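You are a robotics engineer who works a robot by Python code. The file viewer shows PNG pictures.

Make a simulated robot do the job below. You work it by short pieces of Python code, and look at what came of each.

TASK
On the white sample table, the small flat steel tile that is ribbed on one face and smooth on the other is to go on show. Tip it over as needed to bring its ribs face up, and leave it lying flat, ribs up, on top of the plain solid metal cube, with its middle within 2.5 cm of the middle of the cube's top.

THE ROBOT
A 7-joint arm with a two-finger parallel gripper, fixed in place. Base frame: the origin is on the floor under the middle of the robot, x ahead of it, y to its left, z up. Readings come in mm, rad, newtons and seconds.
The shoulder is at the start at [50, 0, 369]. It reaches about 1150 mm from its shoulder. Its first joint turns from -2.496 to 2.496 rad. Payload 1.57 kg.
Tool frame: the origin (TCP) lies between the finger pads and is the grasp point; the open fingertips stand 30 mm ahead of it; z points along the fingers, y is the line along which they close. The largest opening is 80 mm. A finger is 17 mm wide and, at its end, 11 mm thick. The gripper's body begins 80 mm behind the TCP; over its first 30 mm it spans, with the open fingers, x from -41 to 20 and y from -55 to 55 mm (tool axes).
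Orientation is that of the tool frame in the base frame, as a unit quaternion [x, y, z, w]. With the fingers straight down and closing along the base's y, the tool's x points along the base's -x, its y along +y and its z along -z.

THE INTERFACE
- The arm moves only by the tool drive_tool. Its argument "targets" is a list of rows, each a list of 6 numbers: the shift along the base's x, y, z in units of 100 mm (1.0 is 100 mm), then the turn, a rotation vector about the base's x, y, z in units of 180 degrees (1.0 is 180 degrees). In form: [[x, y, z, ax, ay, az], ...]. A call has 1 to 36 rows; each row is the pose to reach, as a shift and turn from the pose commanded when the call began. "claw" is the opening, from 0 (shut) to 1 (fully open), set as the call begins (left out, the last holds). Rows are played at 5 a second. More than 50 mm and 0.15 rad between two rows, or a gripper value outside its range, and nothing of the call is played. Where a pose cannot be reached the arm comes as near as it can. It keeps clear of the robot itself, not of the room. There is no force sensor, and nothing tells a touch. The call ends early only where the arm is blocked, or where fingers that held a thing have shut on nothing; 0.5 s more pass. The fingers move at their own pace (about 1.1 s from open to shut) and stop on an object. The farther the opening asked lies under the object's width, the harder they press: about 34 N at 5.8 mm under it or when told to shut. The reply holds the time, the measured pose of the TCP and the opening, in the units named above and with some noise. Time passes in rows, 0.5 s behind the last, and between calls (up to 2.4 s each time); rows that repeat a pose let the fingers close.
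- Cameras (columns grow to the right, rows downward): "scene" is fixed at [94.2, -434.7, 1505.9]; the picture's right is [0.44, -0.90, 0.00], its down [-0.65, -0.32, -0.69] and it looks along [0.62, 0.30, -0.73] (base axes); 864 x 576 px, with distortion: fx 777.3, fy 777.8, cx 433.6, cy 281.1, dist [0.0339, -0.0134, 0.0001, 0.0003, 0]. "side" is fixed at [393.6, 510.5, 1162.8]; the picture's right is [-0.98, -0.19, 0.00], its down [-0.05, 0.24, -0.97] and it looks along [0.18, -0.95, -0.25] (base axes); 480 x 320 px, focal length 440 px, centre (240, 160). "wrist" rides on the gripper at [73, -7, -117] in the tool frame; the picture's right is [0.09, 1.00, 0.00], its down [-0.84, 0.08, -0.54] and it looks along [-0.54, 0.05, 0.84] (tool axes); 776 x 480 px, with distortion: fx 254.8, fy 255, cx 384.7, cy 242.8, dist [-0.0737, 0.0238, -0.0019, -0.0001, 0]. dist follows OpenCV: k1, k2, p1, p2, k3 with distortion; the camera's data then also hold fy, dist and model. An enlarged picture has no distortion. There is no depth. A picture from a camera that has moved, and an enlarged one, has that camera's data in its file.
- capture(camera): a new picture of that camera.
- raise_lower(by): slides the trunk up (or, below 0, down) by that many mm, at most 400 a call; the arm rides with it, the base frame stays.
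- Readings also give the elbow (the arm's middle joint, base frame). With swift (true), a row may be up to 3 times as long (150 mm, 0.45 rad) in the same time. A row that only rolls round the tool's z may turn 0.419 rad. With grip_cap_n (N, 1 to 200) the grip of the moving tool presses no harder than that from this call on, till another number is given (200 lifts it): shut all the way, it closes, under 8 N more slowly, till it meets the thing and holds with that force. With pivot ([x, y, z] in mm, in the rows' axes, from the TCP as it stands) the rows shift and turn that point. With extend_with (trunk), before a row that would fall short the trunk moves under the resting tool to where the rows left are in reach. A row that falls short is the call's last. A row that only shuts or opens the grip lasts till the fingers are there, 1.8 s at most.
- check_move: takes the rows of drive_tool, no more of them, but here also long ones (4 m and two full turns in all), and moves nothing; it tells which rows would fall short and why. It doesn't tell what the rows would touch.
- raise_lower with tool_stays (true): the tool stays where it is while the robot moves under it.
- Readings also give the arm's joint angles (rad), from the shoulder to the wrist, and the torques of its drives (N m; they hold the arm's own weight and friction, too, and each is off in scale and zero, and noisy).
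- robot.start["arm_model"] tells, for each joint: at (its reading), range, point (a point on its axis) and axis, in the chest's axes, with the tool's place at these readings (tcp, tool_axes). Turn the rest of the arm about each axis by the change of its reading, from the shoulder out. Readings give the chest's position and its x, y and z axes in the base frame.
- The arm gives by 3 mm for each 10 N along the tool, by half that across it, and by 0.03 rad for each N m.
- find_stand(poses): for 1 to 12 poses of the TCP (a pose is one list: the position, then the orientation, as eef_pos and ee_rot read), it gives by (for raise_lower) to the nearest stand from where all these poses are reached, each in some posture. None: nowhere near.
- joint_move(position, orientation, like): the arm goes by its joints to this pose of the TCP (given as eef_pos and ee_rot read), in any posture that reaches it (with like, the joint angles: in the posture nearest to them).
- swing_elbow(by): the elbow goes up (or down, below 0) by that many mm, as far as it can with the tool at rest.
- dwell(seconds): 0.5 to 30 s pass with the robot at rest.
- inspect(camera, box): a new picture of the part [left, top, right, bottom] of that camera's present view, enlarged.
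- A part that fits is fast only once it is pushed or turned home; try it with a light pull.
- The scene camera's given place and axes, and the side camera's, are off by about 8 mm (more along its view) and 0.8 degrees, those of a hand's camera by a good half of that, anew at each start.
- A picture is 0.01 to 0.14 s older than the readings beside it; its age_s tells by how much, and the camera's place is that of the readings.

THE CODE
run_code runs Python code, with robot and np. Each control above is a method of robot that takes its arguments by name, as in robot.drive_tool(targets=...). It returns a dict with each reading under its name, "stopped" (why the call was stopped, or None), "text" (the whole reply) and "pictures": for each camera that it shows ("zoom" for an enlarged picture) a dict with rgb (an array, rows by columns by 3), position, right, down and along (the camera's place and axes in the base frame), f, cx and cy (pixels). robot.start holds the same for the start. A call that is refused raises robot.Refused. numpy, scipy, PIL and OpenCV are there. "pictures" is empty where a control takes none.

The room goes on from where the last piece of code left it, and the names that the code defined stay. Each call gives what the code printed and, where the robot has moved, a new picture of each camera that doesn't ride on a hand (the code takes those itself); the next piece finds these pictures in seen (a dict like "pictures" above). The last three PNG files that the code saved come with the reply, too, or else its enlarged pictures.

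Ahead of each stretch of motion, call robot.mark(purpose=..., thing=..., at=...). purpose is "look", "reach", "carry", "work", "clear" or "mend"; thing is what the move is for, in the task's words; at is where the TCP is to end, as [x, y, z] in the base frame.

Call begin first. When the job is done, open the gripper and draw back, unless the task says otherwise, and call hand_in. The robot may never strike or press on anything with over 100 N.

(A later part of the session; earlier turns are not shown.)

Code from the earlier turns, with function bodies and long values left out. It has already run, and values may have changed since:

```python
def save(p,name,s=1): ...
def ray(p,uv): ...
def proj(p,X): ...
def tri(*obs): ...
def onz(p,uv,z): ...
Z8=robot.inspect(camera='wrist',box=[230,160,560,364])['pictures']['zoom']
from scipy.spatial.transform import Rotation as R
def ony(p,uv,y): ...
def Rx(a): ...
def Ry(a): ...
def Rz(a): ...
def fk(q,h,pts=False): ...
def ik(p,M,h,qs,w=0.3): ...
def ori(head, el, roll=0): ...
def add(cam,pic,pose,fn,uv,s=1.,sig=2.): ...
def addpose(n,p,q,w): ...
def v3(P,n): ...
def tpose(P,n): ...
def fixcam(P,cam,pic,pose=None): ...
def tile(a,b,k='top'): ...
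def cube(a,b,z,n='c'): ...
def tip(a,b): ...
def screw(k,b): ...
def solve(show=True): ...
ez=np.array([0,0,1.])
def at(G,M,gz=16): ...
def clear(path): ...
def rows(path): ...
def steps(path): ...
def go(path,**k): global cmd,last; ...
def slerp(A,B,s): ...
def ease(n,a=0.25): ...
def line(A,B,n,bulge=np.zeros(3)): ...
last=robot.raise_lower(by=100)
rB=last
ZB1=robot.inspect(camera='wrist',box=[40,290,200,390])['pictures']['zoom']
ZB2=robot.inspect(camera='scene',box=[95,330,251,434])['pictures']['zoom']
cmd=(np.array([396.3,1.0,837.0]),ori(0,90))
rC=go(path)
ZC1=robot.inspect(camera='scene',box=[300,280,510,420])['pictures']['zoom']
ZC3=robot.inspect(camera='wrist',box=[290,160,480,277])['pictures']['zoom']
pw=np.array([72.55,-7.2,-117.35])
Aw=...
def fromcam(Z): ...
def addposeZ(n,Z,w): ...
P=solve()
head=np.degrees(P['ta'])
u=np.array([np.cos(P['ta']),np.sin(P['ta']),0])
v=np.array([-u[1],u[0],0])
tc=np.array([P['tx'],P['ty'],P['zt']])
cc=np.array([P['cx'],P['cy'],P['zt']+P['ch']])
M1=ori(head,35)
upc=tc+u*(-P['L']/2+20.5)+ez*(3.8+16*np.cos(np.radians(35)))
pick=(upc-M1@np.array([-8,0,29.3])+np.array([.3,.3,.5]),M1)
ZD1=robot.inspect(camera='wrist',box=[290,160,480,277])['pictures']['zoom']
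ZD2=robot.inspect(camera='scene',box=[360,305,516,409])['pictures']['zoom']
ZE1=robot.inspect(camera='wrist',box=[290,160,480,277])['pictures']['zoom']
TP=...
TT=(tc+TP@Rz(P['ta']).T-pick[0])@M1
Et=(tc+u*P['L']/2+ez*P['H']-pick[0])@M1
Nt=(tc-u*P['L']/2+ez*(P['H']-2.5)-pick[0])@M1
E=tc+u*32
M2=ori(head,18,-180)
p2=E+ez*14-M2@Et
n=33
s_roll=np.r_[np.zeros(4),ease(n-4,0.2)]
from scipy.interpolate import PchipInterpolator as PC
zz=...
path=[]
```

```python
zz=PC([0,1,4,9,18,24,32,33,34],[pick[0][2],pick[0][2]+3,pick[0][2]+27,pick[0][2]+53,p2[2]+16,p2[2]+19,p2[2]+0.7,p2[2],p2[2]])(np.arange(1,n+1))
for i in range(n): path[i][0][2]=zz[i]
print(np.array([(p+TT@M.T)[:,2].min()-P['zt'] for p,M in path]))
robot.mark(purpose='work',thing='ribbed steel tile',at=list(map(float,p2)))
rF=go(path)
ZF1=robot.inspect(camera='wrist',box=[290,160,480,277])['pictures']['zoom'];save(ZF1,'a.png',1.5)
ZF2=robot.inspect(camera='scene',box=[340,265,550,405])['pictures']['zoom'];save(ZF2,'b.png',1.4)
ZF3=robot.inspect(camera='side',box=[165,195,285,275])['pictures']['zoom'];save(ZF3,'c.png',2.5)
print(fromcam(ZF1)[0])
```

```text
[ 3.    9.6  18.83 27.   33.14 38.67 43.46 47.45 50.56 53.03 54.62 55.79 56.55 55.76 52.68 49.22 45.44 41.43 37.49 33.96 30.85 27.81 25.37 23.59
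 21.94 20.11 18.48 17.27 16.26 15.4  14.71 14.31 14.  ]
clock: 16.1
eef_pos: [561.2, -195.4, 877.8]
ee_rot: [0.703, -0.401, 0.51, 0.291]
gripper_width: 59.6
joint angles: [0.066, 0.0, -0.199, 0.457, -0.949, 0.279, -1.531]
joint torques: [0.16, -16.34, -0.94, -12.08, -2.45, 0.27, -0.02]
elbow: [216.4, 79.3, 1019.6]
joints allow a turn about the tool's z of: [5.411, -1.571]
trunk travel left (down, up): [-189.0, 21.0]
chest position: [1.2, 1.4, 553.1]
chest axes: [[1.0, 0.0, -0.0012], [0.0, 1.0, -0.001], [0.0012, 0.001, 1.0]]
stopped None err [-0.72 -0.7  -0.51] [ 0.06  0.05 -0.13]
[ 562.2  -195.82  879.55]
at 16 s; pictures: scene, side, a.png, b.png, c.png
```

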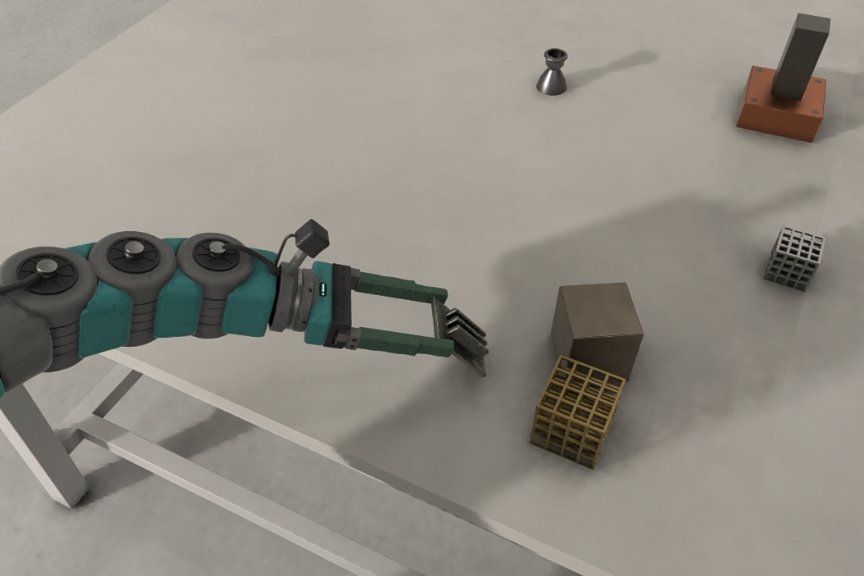

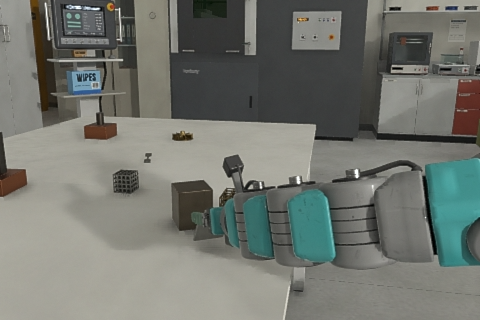

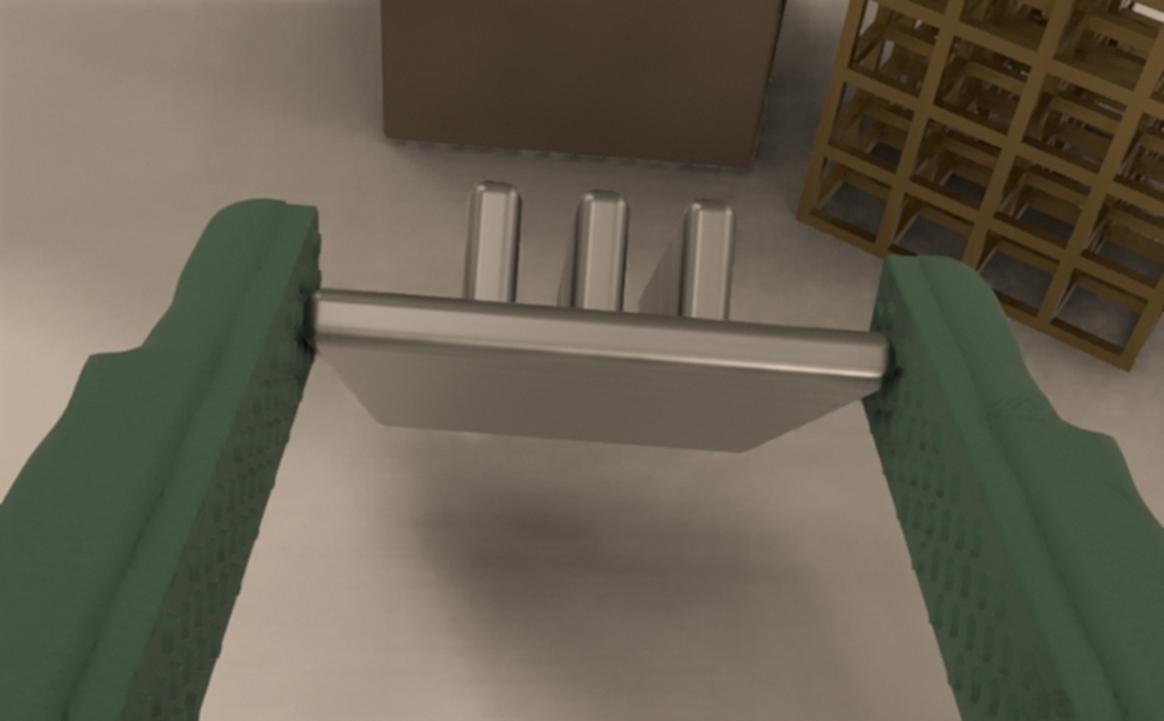

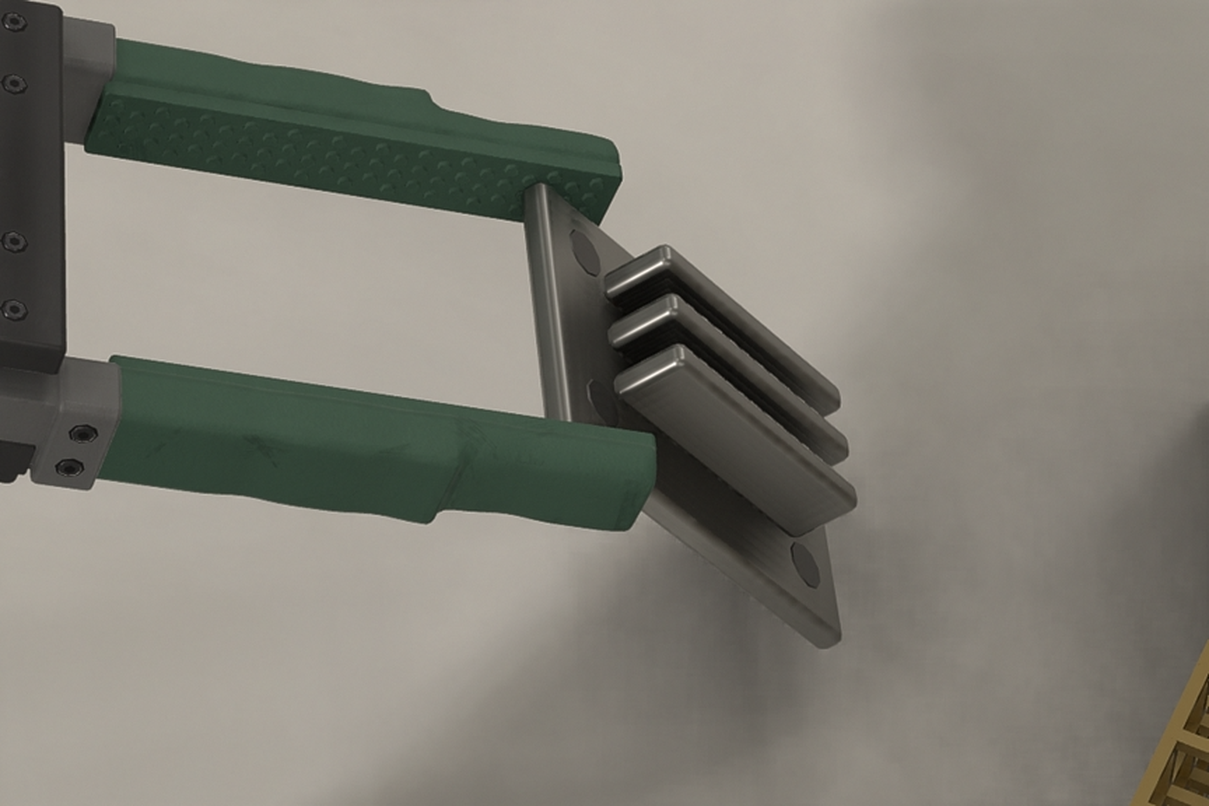

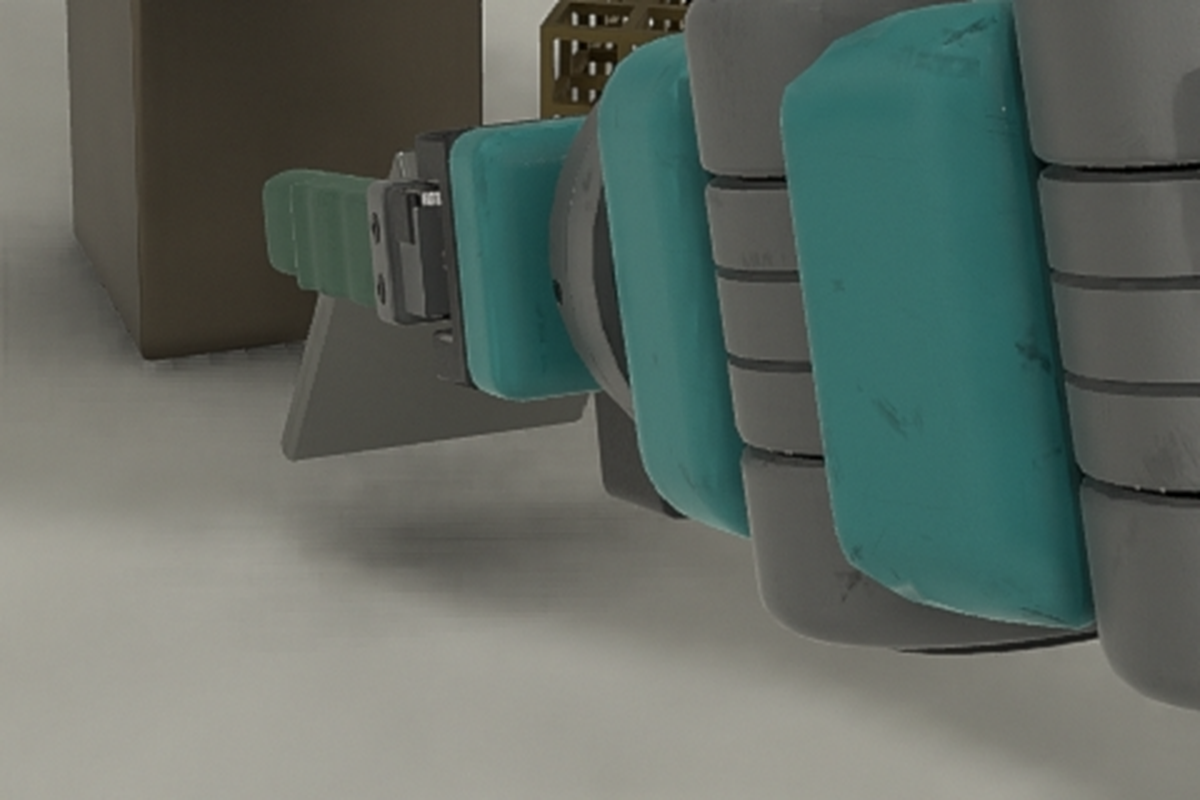

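```python
addposeZ('D',ZD1,70.1);addposeZ('F',ZF1,59.5)
for fn,uv in [(tile(-1,-1,'und'),(305,291)),(tile(-1,-1),(302,347)),(tile(-1,1,'und'),(897,337)),(tile(-1,1),(893,393)),(tile(1,-1),(377,428)),(tile(1,1),(745,456)),(tile(-1,-1,'rib'),(468,182)),(tile(-1,1,'rib'),(738,203)),
  (tip(1,-1),(270,202)),(tip(-1,-1),(272,336)),(tip(1,1),(932,260)),(tip(-1,1),(903,389)),(cube(-1,1,1,'l'),(302,695))]:
    add('wrist',ZD1,'D',fn,uv,1.5,2)
for fn,uv in [(cube(-1,1,0),(383,138)),(cube(-1,-1,0),(752,168)),(cube(-1,1,0,'l'),(796,218)),(cube(-1,-1,0,'l'),(1130,371))]: add('wrist',ZF1,'F',fn,uv,1.5,2)
for fn,uv in [(tip(1,-1),(622,177)),(tip(1,1),(655,434)),(screw('sb',-1),(14,21)),(screw('sa',-1),(14,84)),(screw('sa',1),(14,241)),(screw('sb',1),(14,310))]: add('scene',ZF2,'F',fn,uv,1.4,1.5)
P=solve()
pF,MF=tpose(P,'F');print(pF,cmd[0])
print('far corner',tri((fixcam(P,'wrist',ZF1,'F'),(380/1.5,426/1.5)),(fixcam(P,'side',ZF3),(290/2.5,462/2.5))),tri((fixcam(P,'wrist',ZF1,'F'),(745/1.5,453/1.5)),(fixcam(P,'side',ZF3),(583/2.5,420/2.5)),(fixcam(P,'scene',ZF2),(822/1.4,651/1.4))))
```

```text
D [ 552.6  -176.74  818.91]
F [ 562.2  -195.82  879.55]
tx 578.2±0.5; ty -221.2±0.6; ta -1.034±0.003; L 88.1±0.5; W 58.3±0.2; H 21.1±0.2; t 5.3±0.2; RL 58.0±1.2; RW 29.4±0.3; zt 791.8±0.5; cx 659.2±0.7; cy -357.0±0.9; ca -1.031±0.005; cw 73.3±0.3; ch 83.5±0.4; lx 560.1±0.5; ly -371.9±0.8; la -1.569±0.005; lw 69.3±0.3; lh 69.1±0.4; fw 8.0±0.1; fz 28.4±0.5; sx 18.8±0.3; sa 18.3±0.1; sb 33.4±0.2; sz -89.2±0.6; scenep0 -0.6±2.1; scener0 -0.010±0.002; scenep1 1.9±1.7; scener1 0.003±0.002; scenep2 6.8±1.7; scener2 -0.005±0.001; sidep0 6.7±2.5; sider0 0.002±0.003; sidep1 0.7±2.7; sider1 -0.000±0.003; sidep2 6.5±2.9; sider2 -0.008±0.003; wristp0 -0.7±0.2; wristr0 0.000±0.002; wristp1 5.1±0.4; wristr1 -0.005±0.001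; wristp2 -5.4±0.5; wristr2 0.001±0.001; Ap0 0.4±0.4; Ar0 -0.000±0.002; Ap1 -0.8±0.4; Ar1 -0.000±0.002; Ap2 0.4±0.4; Ar2 0.000±0.002; Bp0 0.4±0.4; Br0 0.000±0.001; Bp1 -0.2±0.4; Br1 0.001±0.002; Bp2 -0.1±0.4; Br2 -0.001±0.001; Cp0 0.6±0.4; Cr0 0.000±0.002; Cp1 0.6±0.4; Cr1 0.000±0.002; Cp2 -0.4±0.4; Cr2 -0.000±0.002; Dp0 -0.5±0.4; Dr0 0.000±0.002; Dp1 -0.5±0.5; Dr1 -0.001±0.002; Dp2 0.6±0.4; Dr2 -0.001±0.002; Fp0 -0.8±0.4; Fr0 0.001±0.002; Fp1 0.9±0.4; Fr1 -0.000±0.002; Fp2 -0.4±0.4; Fr2 0.001±0.002
rms 0.5340459490206144 [(20, 'scene', array([-2.1,  0. ]))]
[ 561.42 -194.92  879.14] [ 561.92 -194.7   878.31]
far corner (array([ 618.31, -234.39,  806.89]), [0.2, 0.2]) (array([ 568.94, -264.19,  806.81]), [0.5, 0.4, 0.2])
at 16 s; pictures: none, as the robot has not moved
```

```python
Gt=np.array([0,0,15.5])
td_=(cmd[0]-ez*15.8,cmd[1])
Ew=td_[0]+td_[1]@Et;Gw=td_[0]+td_[1]@Gt;rad=np.linalg.norm(Gw-Ew);a0=np.arcsin((Gw-Ew)[2]/rad)
M3=ori(head,24,-180);gz=P['zt']+1.8+(M3@(Gt-np.array([-8.5,0,30])))[2];a1=np.arcsin((gz-Ew[2])/rad)
arc=[]
for s in ease(14):
    a_=a0+(a1-a0)*s;M=ori(head,18+6*s,-180)
    arc.append((Ew+rad*(-u*np.cos(a_)+ez*np.sin(a_))-M@Gt,M))
print(np.degrees([a0,a1]),clear(arc));chk=robot.check_move(targets=rows([td_]+arc));print(chk['text'])
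assert 'every row' in chk['text']
robot.mark(purpose='work',thing='ribbed steel tile',at=list(map(float,arc[-1][0])))
go(line(cmd,td_,4))
rG=go(arc,claw=0,grip_cap_n=9)
ZG1=robot.inspect(camera='wrist',box=[260,125,510,280])['pictures']['zoom'];save(ZG1,'a.png',1.5)
ZG2=robot.inspect(camera='scene',box=[350,305,506,409])['pictures']['zoom'];save(ZG2,'b.png',1.4)
ZG3=robot.inspect(camera='side',box=[175,215,295,295])['pictures']['zoom'];save(ZG3,'c.png',2.5)
print(fromcam(ZG1)[0])
```

```text
[54.54 12.27] [52.82 51.27 48.55 44.49 40.13 35.51 30.64 25.55 20.26 14.8   9.19  5.1   2.63  1.8 ]
every row is in reach
clock: 17.2
eef_pos: [561.2, -194.5, 865.0]
ee_rot: [0.703, -0.4, 0.51, 0.293]
gripper_width: 15.6
joint angles: [0.072, 0.002, -0.216, 0.468, -0.942, 0.267, -1.492]
joint torques: [-0.48, -9.14, 0.42, -3.67, -1.35, -0.12, 0.01]
elbow: [217.8, 80.5, 1009.7]
joints allow a turn about the tool's z of: [5.411, -1.571]
trunk travel left (down, up): [-188.0, 22.0]
chest position: [1.0, 1.6, 553.1]
chest axes: [[1.0, 0.0, -0.0009], [0.0, 1.0, -0.0012], [0.0009, 0.0012, 1.0]]
stopped in row 4: the held thing left the tool; the commanded pose is now the measured one
stopped stopped in row 4: the held thing left the tool; the commanded pose is now the measured one err [-0.72  0.2   2.49] [-0.16  0.17 -0.17]
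clock: 20.4
eef_pos: [543.6, -167.5, 815.3]
ee_rot: [0.728, -0.414, 0.474, 0.272]
gripper_width: 0.2
joint angles: [-0.023, -0.003, -0.206, 0.494, -0.885, 0.274, -1.461]
joint torques: [-0.14, -5.82, 1.41, 0.35, -0.71, 0.16, -0.05]
elbow: [211.3, 91.0, 1008.3]
joints allow a turn about the tool's z of: [5.411, -1.571]
trunk travel left (down, up): [-188.0, 22.0]
chest position: [0.7, 1.7, 553.2]
chest axes: [[1.0, 0.0001, -0.0004], [-0.0001, 1.0, -0.0015], [0.0004, 0.0015, 1.0]]
stopped None err [-1.63 -0.88  1.7 ] [-0.32  0.05 -0.11]
[ 542.36 -168.75  816.76]
at 20 s; pictures: scene, side, a.png, b.png, c.png
```

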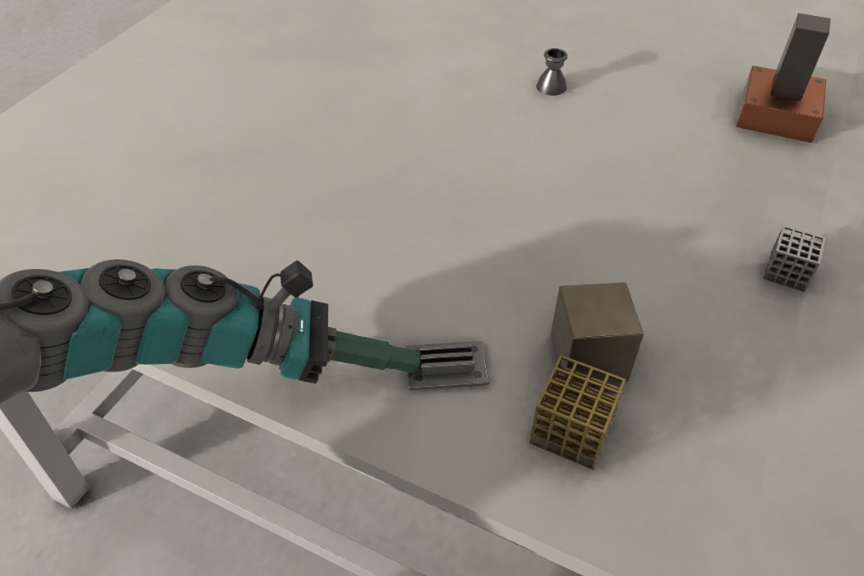

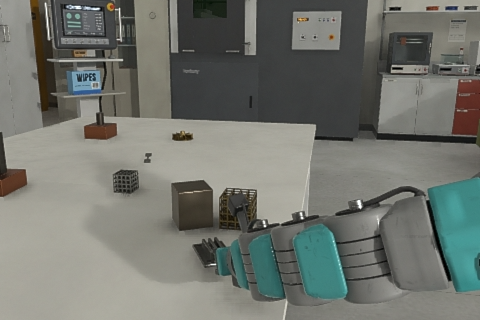

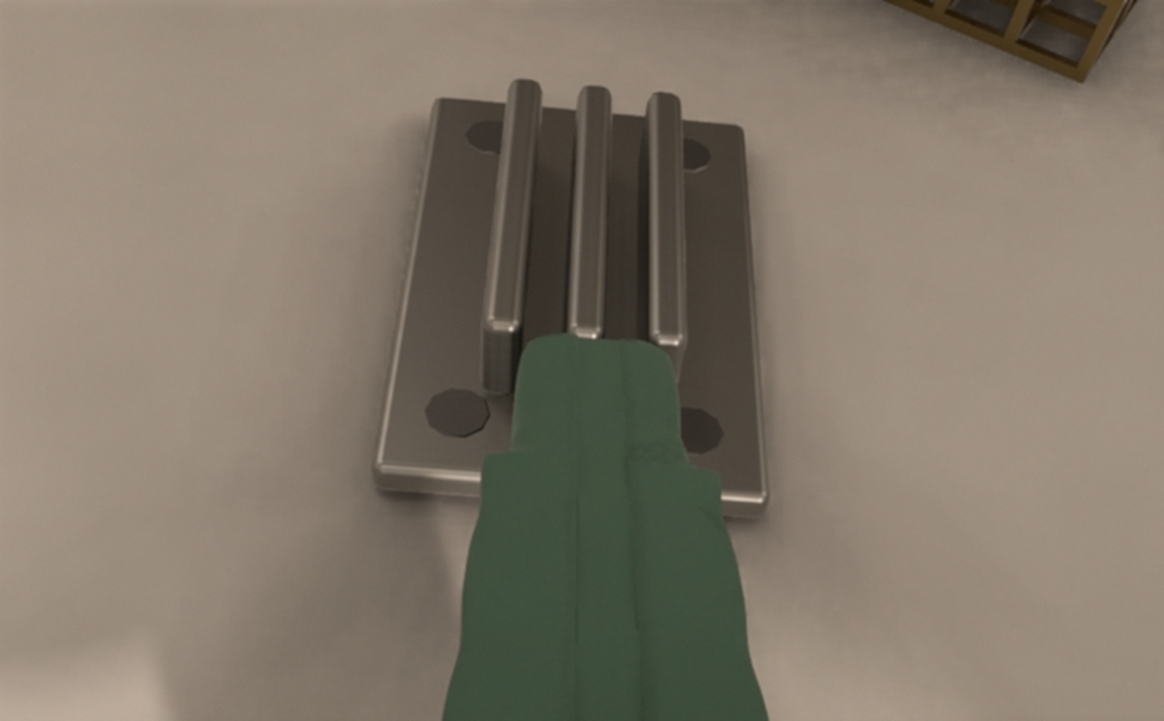

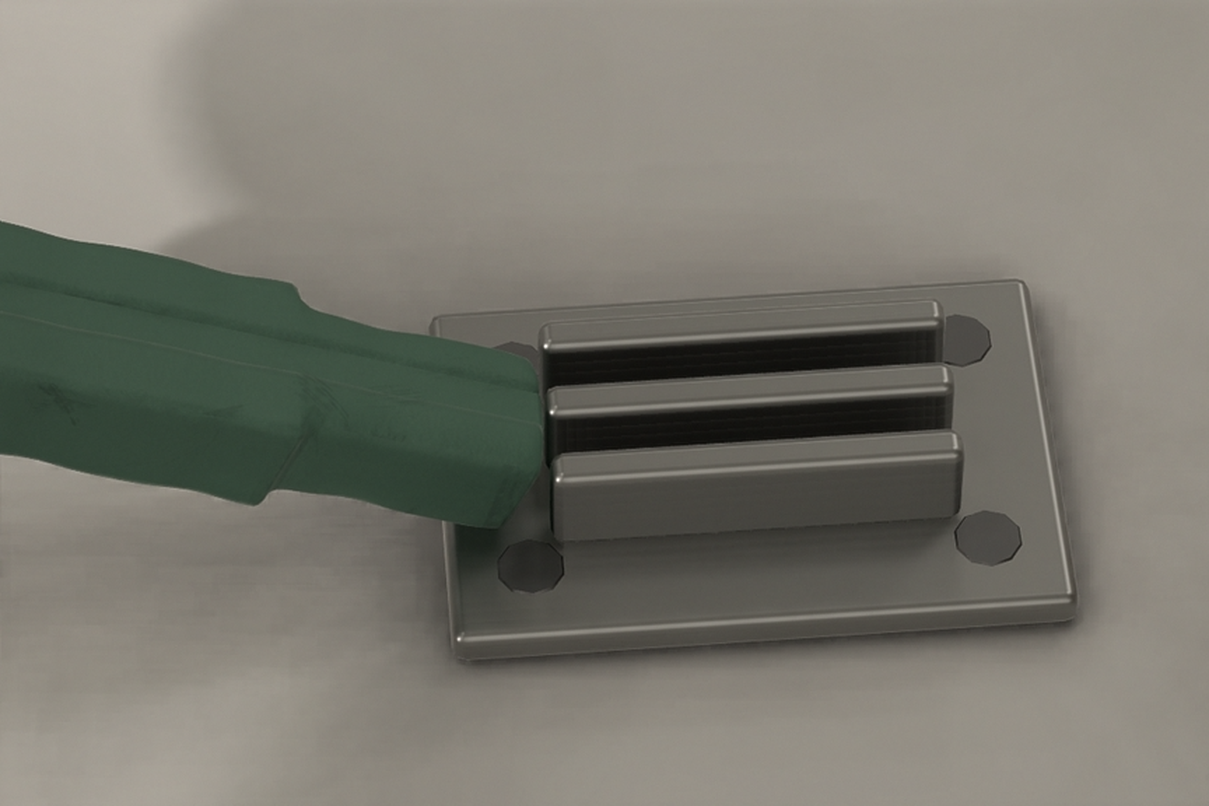

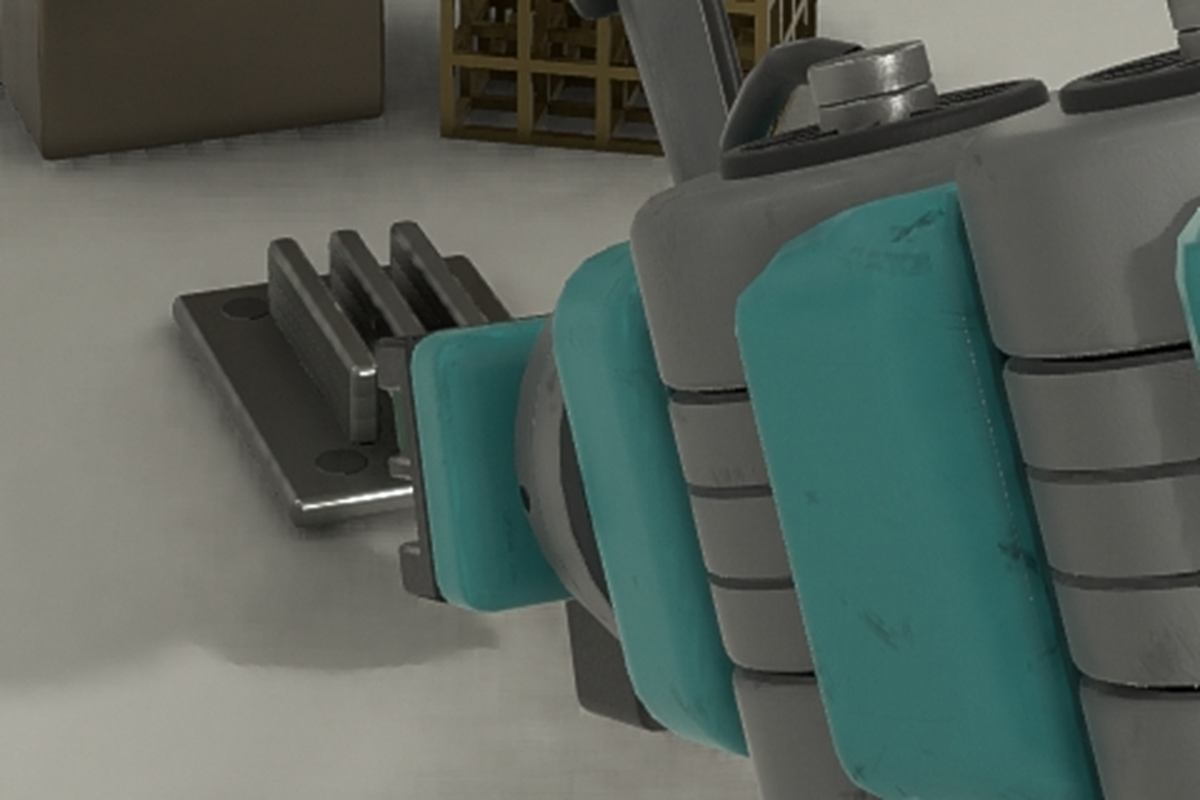

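```python
cmd=(cmd[0]+np.array([-1.0,-0.2,2.3]),R.from_rotvec(np.radians([-0.2,0.1,-0.14])).as_matrix()@cmd[1])
def go(path,**k):
    global cmd,last
    last=robot.drive_tool(targets=rows(path),**k);print(last['text'])
    cmd=(np.array(path[-1][0]),np.array(path[-1][1]))
    print('err',np.array(last['eef_pos'])-cmd[0],np.degrees((R.from_quat(last['ee_rot'])*R.from_matrix(cmd[1]).inv()).as_rotvec()))
    if last['stopped']:
        cmd=(np.array(last['eef_pos']),R.from_quat(last['ee_rot']).as_matrix());raise RuntimeError(last['stopped'])
    return last
sc_=fixcam(P,'scene',ZG2);wr_=fixcam(P,'wrist',ZG1);sd_=fixcam(P,'side',ZG3)
Q=np.array([onz(sc_,np.array(uv)/1.4,P['zt']+P['t']) for uv in [(429,316),(1029,278),(1076,598),(455,641)]]);print(Q,Q.mean(0))
Qw=np.array([onz(wr_,np.array(uv)/1.5,P['zt']+P['t']) for uv in [(373,470),(434,97),(745,124),(770,500)]]);print(Qw,Qw.mean(0))
for q_ in (Q,Qw):
    d_=q_[1]+q_[2]-q_[0]-q_[3];print(np.degrees(np.arctan2(d_[1],d_[0])),head)
print(tri((sc_,(429/1.4,316/1.4)),(sd_,(294/2.5,507/2.5))),tri((sc_,(1029/1.4,278/1.4)),(sd_,(173/2.5,297/2.5))))
print('tip top',tri((sc_,(541/1.4,412/1.4)),(wr_,(600/1.5,339/1.5))),cmd[0]+cmd[1]@[8,0,28.4],fromcam(ZG1)[0]+fromcam(ZG1)[1]@[8,0,28.4])
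print('lateral',(Q.mean(0)-cmd[0])@v,(Qw.mean(0)-fromcam(ZG1)[0])@v,'along',(Q.mean(0)-cmd[0])@u,(Qw.mean(0)-fromcam(ZG1)[0])@u)
```

```text
[[ 577.51 -164.61  797.1 ]
 [ 623.41 -240.94  797.1 ]
 [ 573.49 -270.16  797.1 ]
 [ 527.8  -194.73  797.1 ]] [ 575.55 -217.61  797.1 ]
[[ 576.39 -165.63  797.1 ]
 [ 621.56 -240.46  797.1 ]
 [ 571.58 -271.08  797.1 ]
 [ 526.65 -195.52  797.1 ]] [ 574.04 -218.17  797.1 ]
-58.890034619931576 -59.2731280766034
-59.07580320664611 -59.2731280766034
(array([ 578.44, -164.25,  796.28]), [0.3, 0.3]) (array([ 623.96, -240.74,  796.34]), [0.0, 0.0])
tip top (array([ 557.19, -193.25,  813.9 ]), [0.5, 0.5]) [ 559.08 -191.97  811.72] [ 557.24 -193.9   812.72]
lateral 0.9698160730640469 1.9790984443966084 along 59.66814377851319 58.67742070917794
at 20 s; pictures: none, as the robot has not moved
```

```python
t2=np.array([575.3,-217.6,P['zt']]);head=-59.0
u=np.array([np.cos(np.radians(head)),np.sin(np.radians(head)),0]);v=np.array([-u[1],u[0],0])
lc=np.array([-8.5,0,30]);M4=ori(head,28,-180)
c0=cmd[0]+cmd[1]@lc;c1=t2+u*10+ez*(P['t']+2.3)
n=12
fw_=np.r_[0,0,0,0.0,ease(n-4,0.3)];up=np.array([2,5,8,10.5,12,12,11,9,6.5,3.5,1,0]);rs=ease(n)
path=[]
for i in range(n):
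    M=slerp(cmd[1],M4,rs[i]);c=c0+(c1-c0)*fw_[i]+ez*up[i]
    path.append((c-M@lc,M))
print(c0,c1,clear(path),steps(path));chk=robot.check_move(targets=rows(path));print(chk['text']);assert 'every row' in chk['text']
robot.mark(purpose='reach',thing='ribbed steel tile',at=list(map(float,path[-1][0])))
rH=go(path,claw=0.6,grip_cap_n=200)
ZH1=robot.inspect(camera='wrist',box=[260,145,510,300])['pictures']['zoom'];save(ZH1,'a.png',1.5)
ZH2=robot.inspect(camera='scene',box=[350,305,506,409])['pictures']['zoom'];save(ZH2,'b.png',1.4)
ZH3=robot.inspect(camera='side',box=[175,215,295,295])['pictures']['zoom'];save(ZH3,'c.png',2.5)
print(fromcam(ZH1)[0])
```

```text
[ 556.38 -187.5   795.98] [ 580.45 -226.17  799.4 ] [ 5.99  8.99 12.01 14.53 16.17 16.57 16.19 14.81 12.93 10.55  8.43  7.56] [8.48 0.01]
every row is in reach
clock: 23.2
eef_pos: [570.5, -206.9, 819.2]
ee_rot: [0.747, -0.423, 0.446, 0.253]
gripper_width: 47.7
joint angles: [0.066, 0.017, -0.108, 0.456, -0.942, 0.283, -1.597]
joint torques: [0.18, -11.48, -0.4, -5.14, -1.25, 0.14, 0.0]
elbow: [234.6, 37.9, 1021.2]
joints allow a turn about the tool's z of: [5.585, -1.571]
trunk travel left (down, up): [-188.0, 22.0]
chest position: [1.0, 1.4, 553.1]
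chest axes: [[1.0, 0.0, -0.001], [0.0, 1.0, -0.0009], [0.001, 0.0009, 1.0]]
err [ 1.64 -0.01 -1.79] [ 0.24  0.19 -0.07]
[ 569.76 -207.14  821.61]
at 23 s; pictures: scene, side, a.png, b.png, c.png
```

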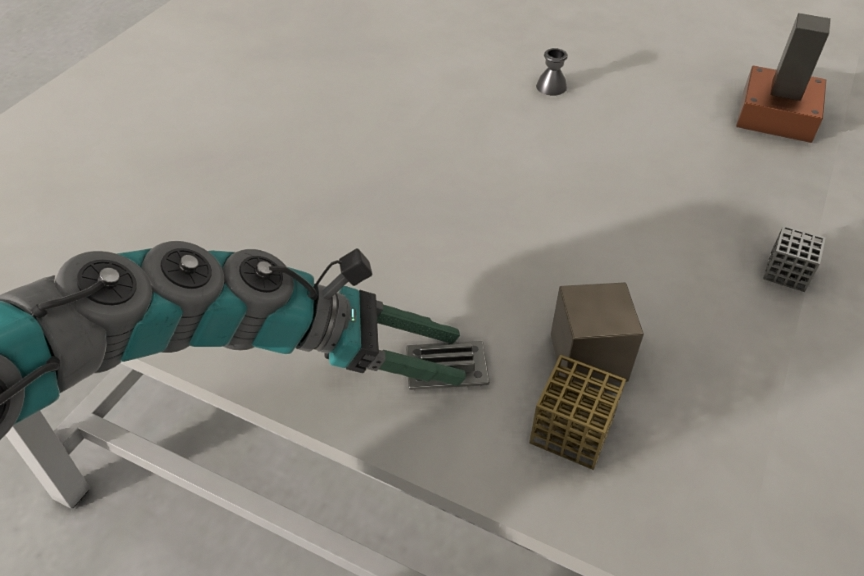

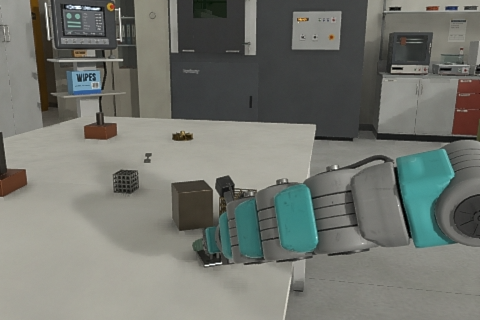

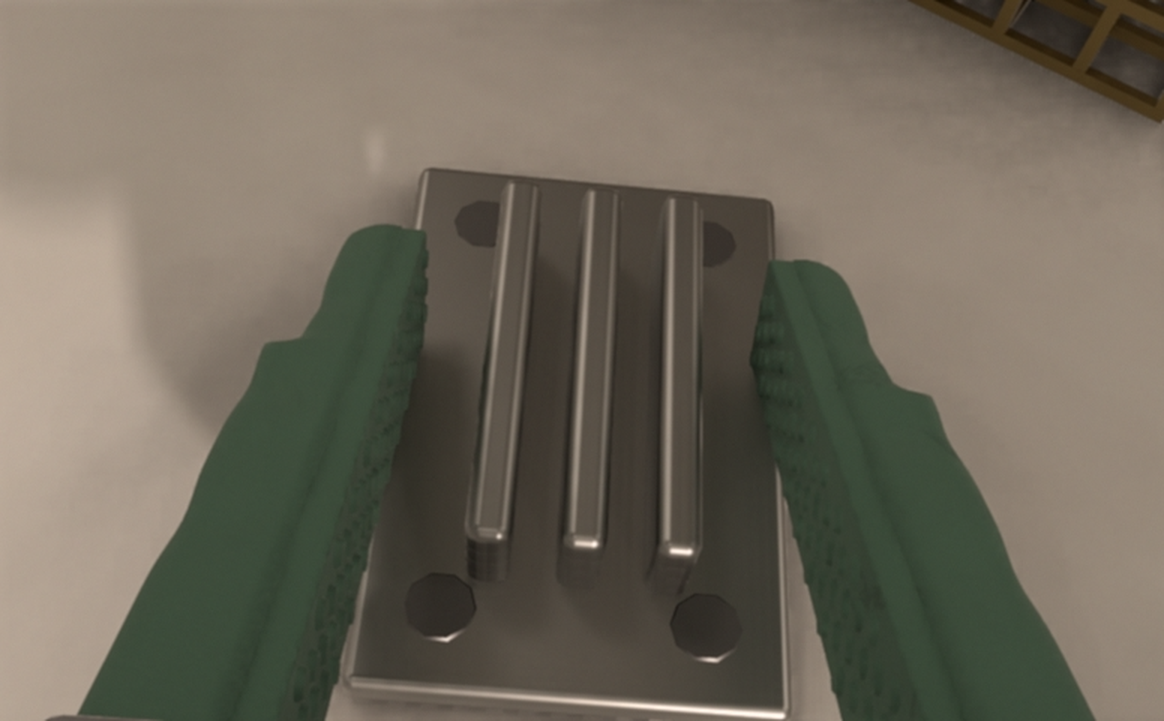

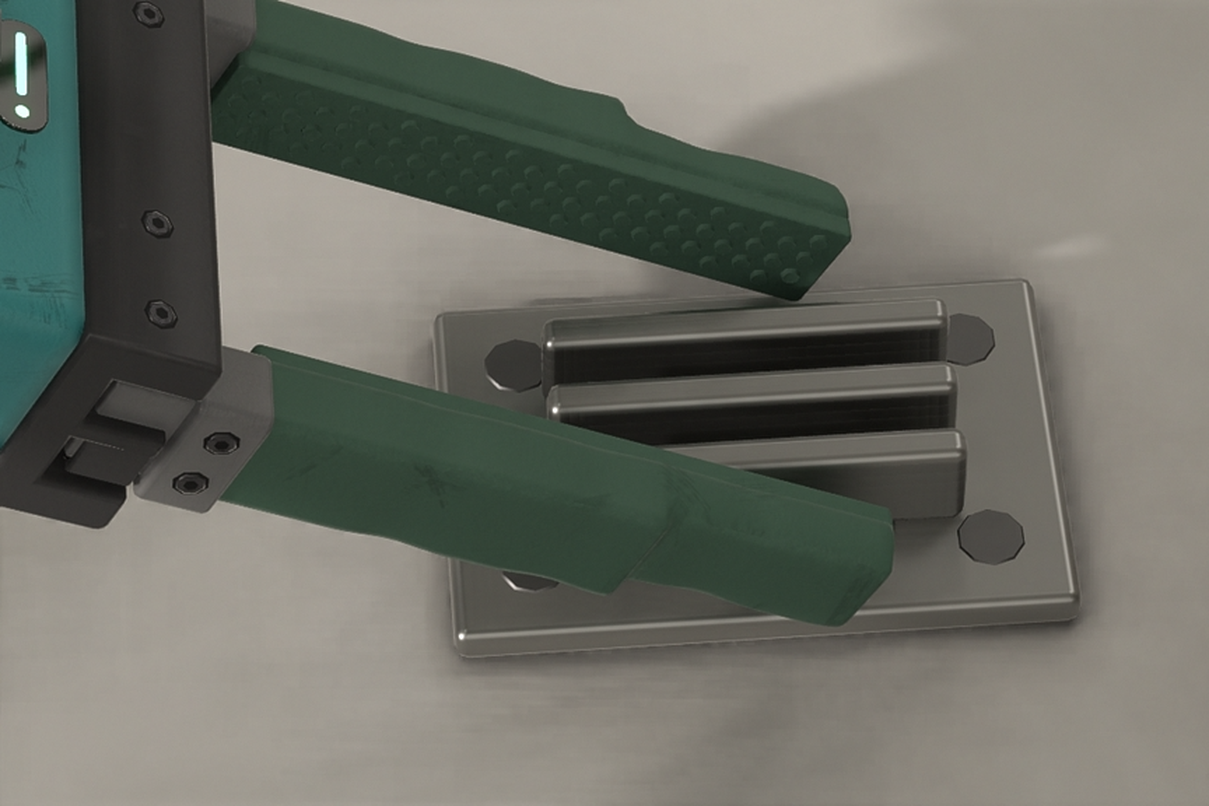

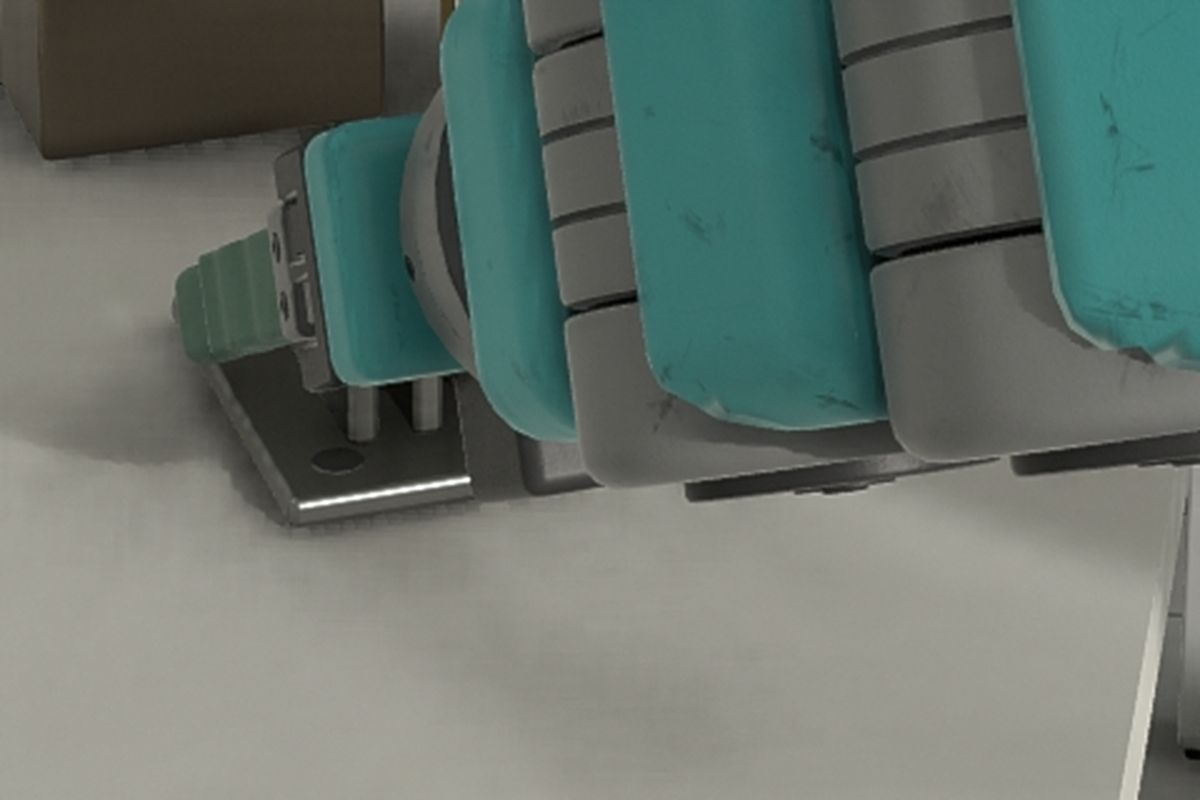

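```python
rI=go([cmd],claw=0)
ZI1=robot.inspect(camera='wrist',box=[260,155,510,310])['pictures']['zoom'];save(ZI1,'a.png',1.5)
ZI2=robot.inspect(camera='scene',box=[350,305,506,409])['pictures']['zoom'];save(ZI2,'b.png',1.4)
cc=np.array([P['cx'],P['cy'],P['zt']+P['ch']]);t3=np.array([576.0,-217.8,P['zt']])
dl=cc-t3;D=np.linalg.norm(dl[:2]);dh=np.r_[dl[:2]/D,0];print(dl,D)
from scipy.interpolate import CubicSpline
wp=np.array([[0,0],[2,25],[18,72],[55,103],[105,110],[D-15,103],[D-2,92],[D,P['ch']-0.3]])
sl=np.r_[0,np.cumsum(np.linalg.norm(np.diff(wp,axis=0),axis=1))];sp=CubicSpline(sl,wp,bc_type=((1,[0,1]),(1,[0,-1])))
w_=np.array([3,9,15,19,21,22,22,22,22,21,18,15,11,8,6,4,2.5,1.2]);pts=sp(np.cumsum(w_)/w_.sum()*sl[-1]);print(pts)
carry=[(cmd[0]+dh*a_+ez*b_,cmd[1]) for a_,b_ in pts]
print(robot.check_move(targets=rows(carry))['text'],fromcam(ZI1)[0])
```

```text
clock: 24.2
eef_pos: [569.9, -207.0, 820.2]
ee_rot: [0.748, -0.422, 0.446, 0.254]
gripper_width: 29.5
joint angles: [0.066, 0.019, -0.108, 0.456, -0.944, 0.284, -1.599]
joint torques: [0.22, -6.87, 0.96, -1.1, -1.05, 0.56, -0.14]
elbow: [234.6, 37.9, 1021.2]
joints allow a turn about the tool's z of: [5.585, -1.571]
trunk travel left (down, up): [-188.0, 22.0]
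chest position: [0.9, 1.5, 553.2]
chest axes: [[1.0, 0.0001, -0.0007], [-0.0001, 1.0, -0.0011], [0.0007, 0.0011, 1.0]]
err [ 1.04 -0.11 -0.79] [0.13 0.32 0.02]
[  83.18 -139.17   83.51] 162.13191010129339
[[  0.03   3.  ]
 [  0.49  12.  ]
 [  2.31  26.97]
 [  6.4   45.75]
 [ 14.15  65.42]
 [ 27.08  83.55]
 [ 44.46  97.67]
 [ 64.72 106.23]
 [ 86.56 109.55]
 [107.96 109.98]
 [126.11 108.91]
 [140.77 105.59]
 [151.07 100.9 ]
 [157.46  95.83]
 [160.67  90.82]
 [161.8   86.94]
 [162.1   84.42]
 [162.13  83.21]]
every row is in reach [ 570.09 -208.12  822.22]
at 24 s; pictures: scene, side, a.png, b.png
```

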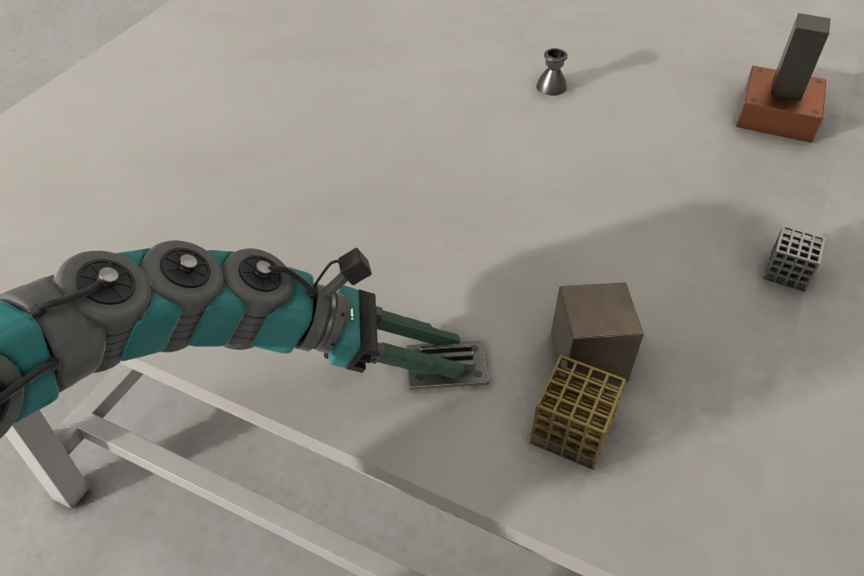

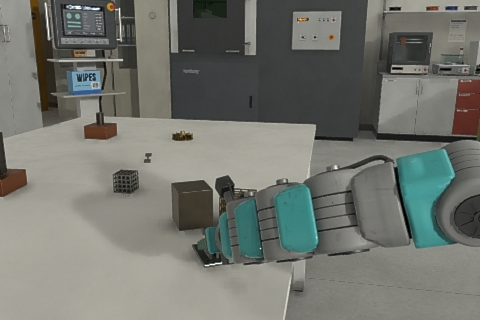

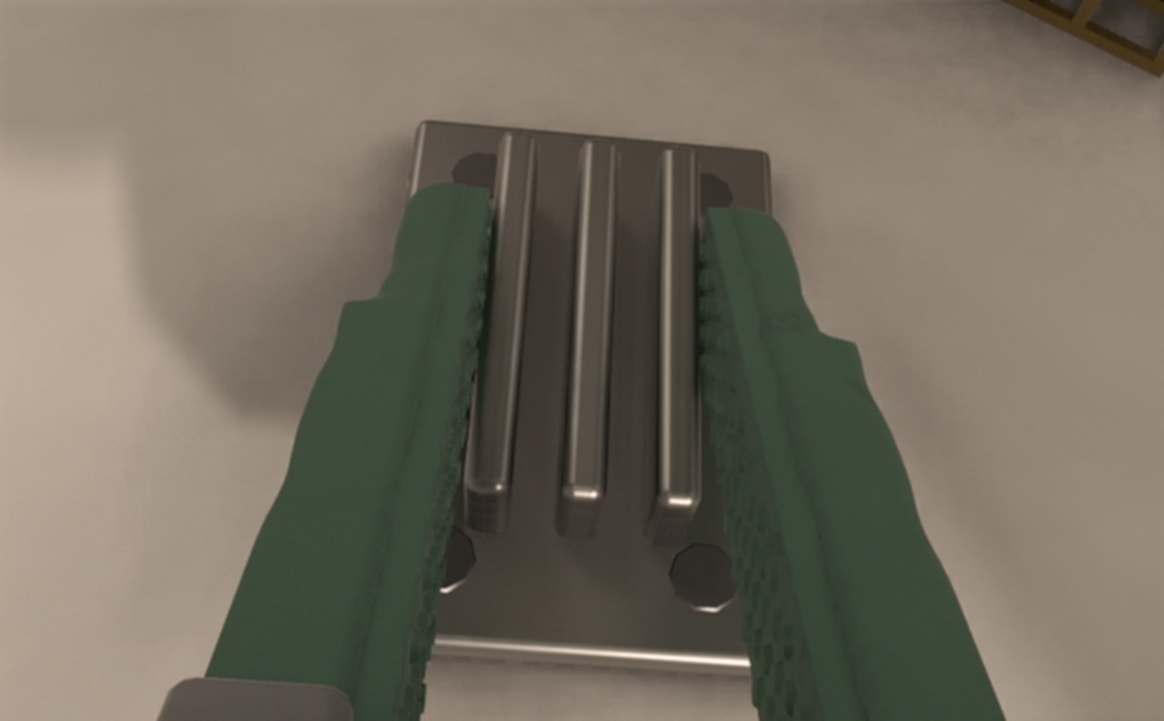

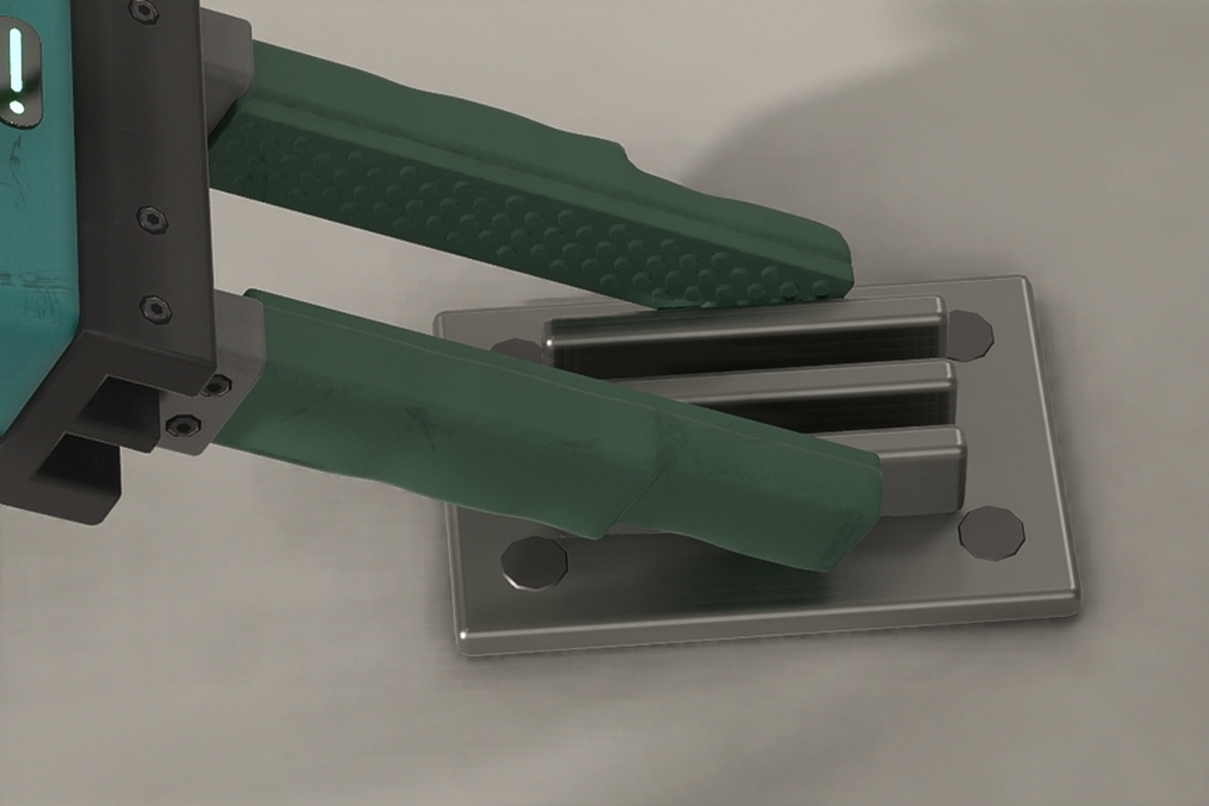

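```python
carry[-1][0][2]+=0.4
robot.mark(purpose='carry',thing='ribbed steel tile',at=list(map(float,carry[-1][0])))
rJ=go(carry)
ZJ1=robot.inspect(camera='wrist',box=[260,155,510,310])['pictures']['zoom'];save(ZJ1,'a.png',1.5)
ZJ2=robot.inspect(camera='scene',box=[515,255,671,359])['pictures']['zoom'];save(ZJ2,'b.png',1.4)
ZJ3=robot.inspect(camera='side',box=[155,160,236,214])['pictures']['zoom'];save(ZJ3,'c.png',2.5)
print(fromcam(ZJ1)[0])
```

```text
clock: 27.9
eef_pos: [652.9, -348.0, 905.5]
ee_rot: [0.747, -0.422, 0.446, 0.254]
gripper_width: 29.4
joint angles: [0.124, 0.119, 0.086, 0.276, -1.047, 0.332, -2.084]
joint torques: [-0.91, -11.28, -3.76, -3.44, -0.73, -0.49, -0.02]
elbow: [308.7, -80.6, 1023.5]
joints allow a turn about the tool's z of: [5.411, -0.873]
trunk travel left (down, up): [-188.0, 22.0]
chest position: [0.9, -0.3, 553.3]
chest axes: [[1.0, 0.0, -0.0016], [0.0, 1.0, 0.0], [0.0016, 0.0, 1.0]]
err [ 0.86 -1.94  0.9 ] [ 0.1   0.26 -0.03]
[ 652.   -349.52  907.13]
at 28 s; pictures: scene, side, a.png, b.png, c.png
```

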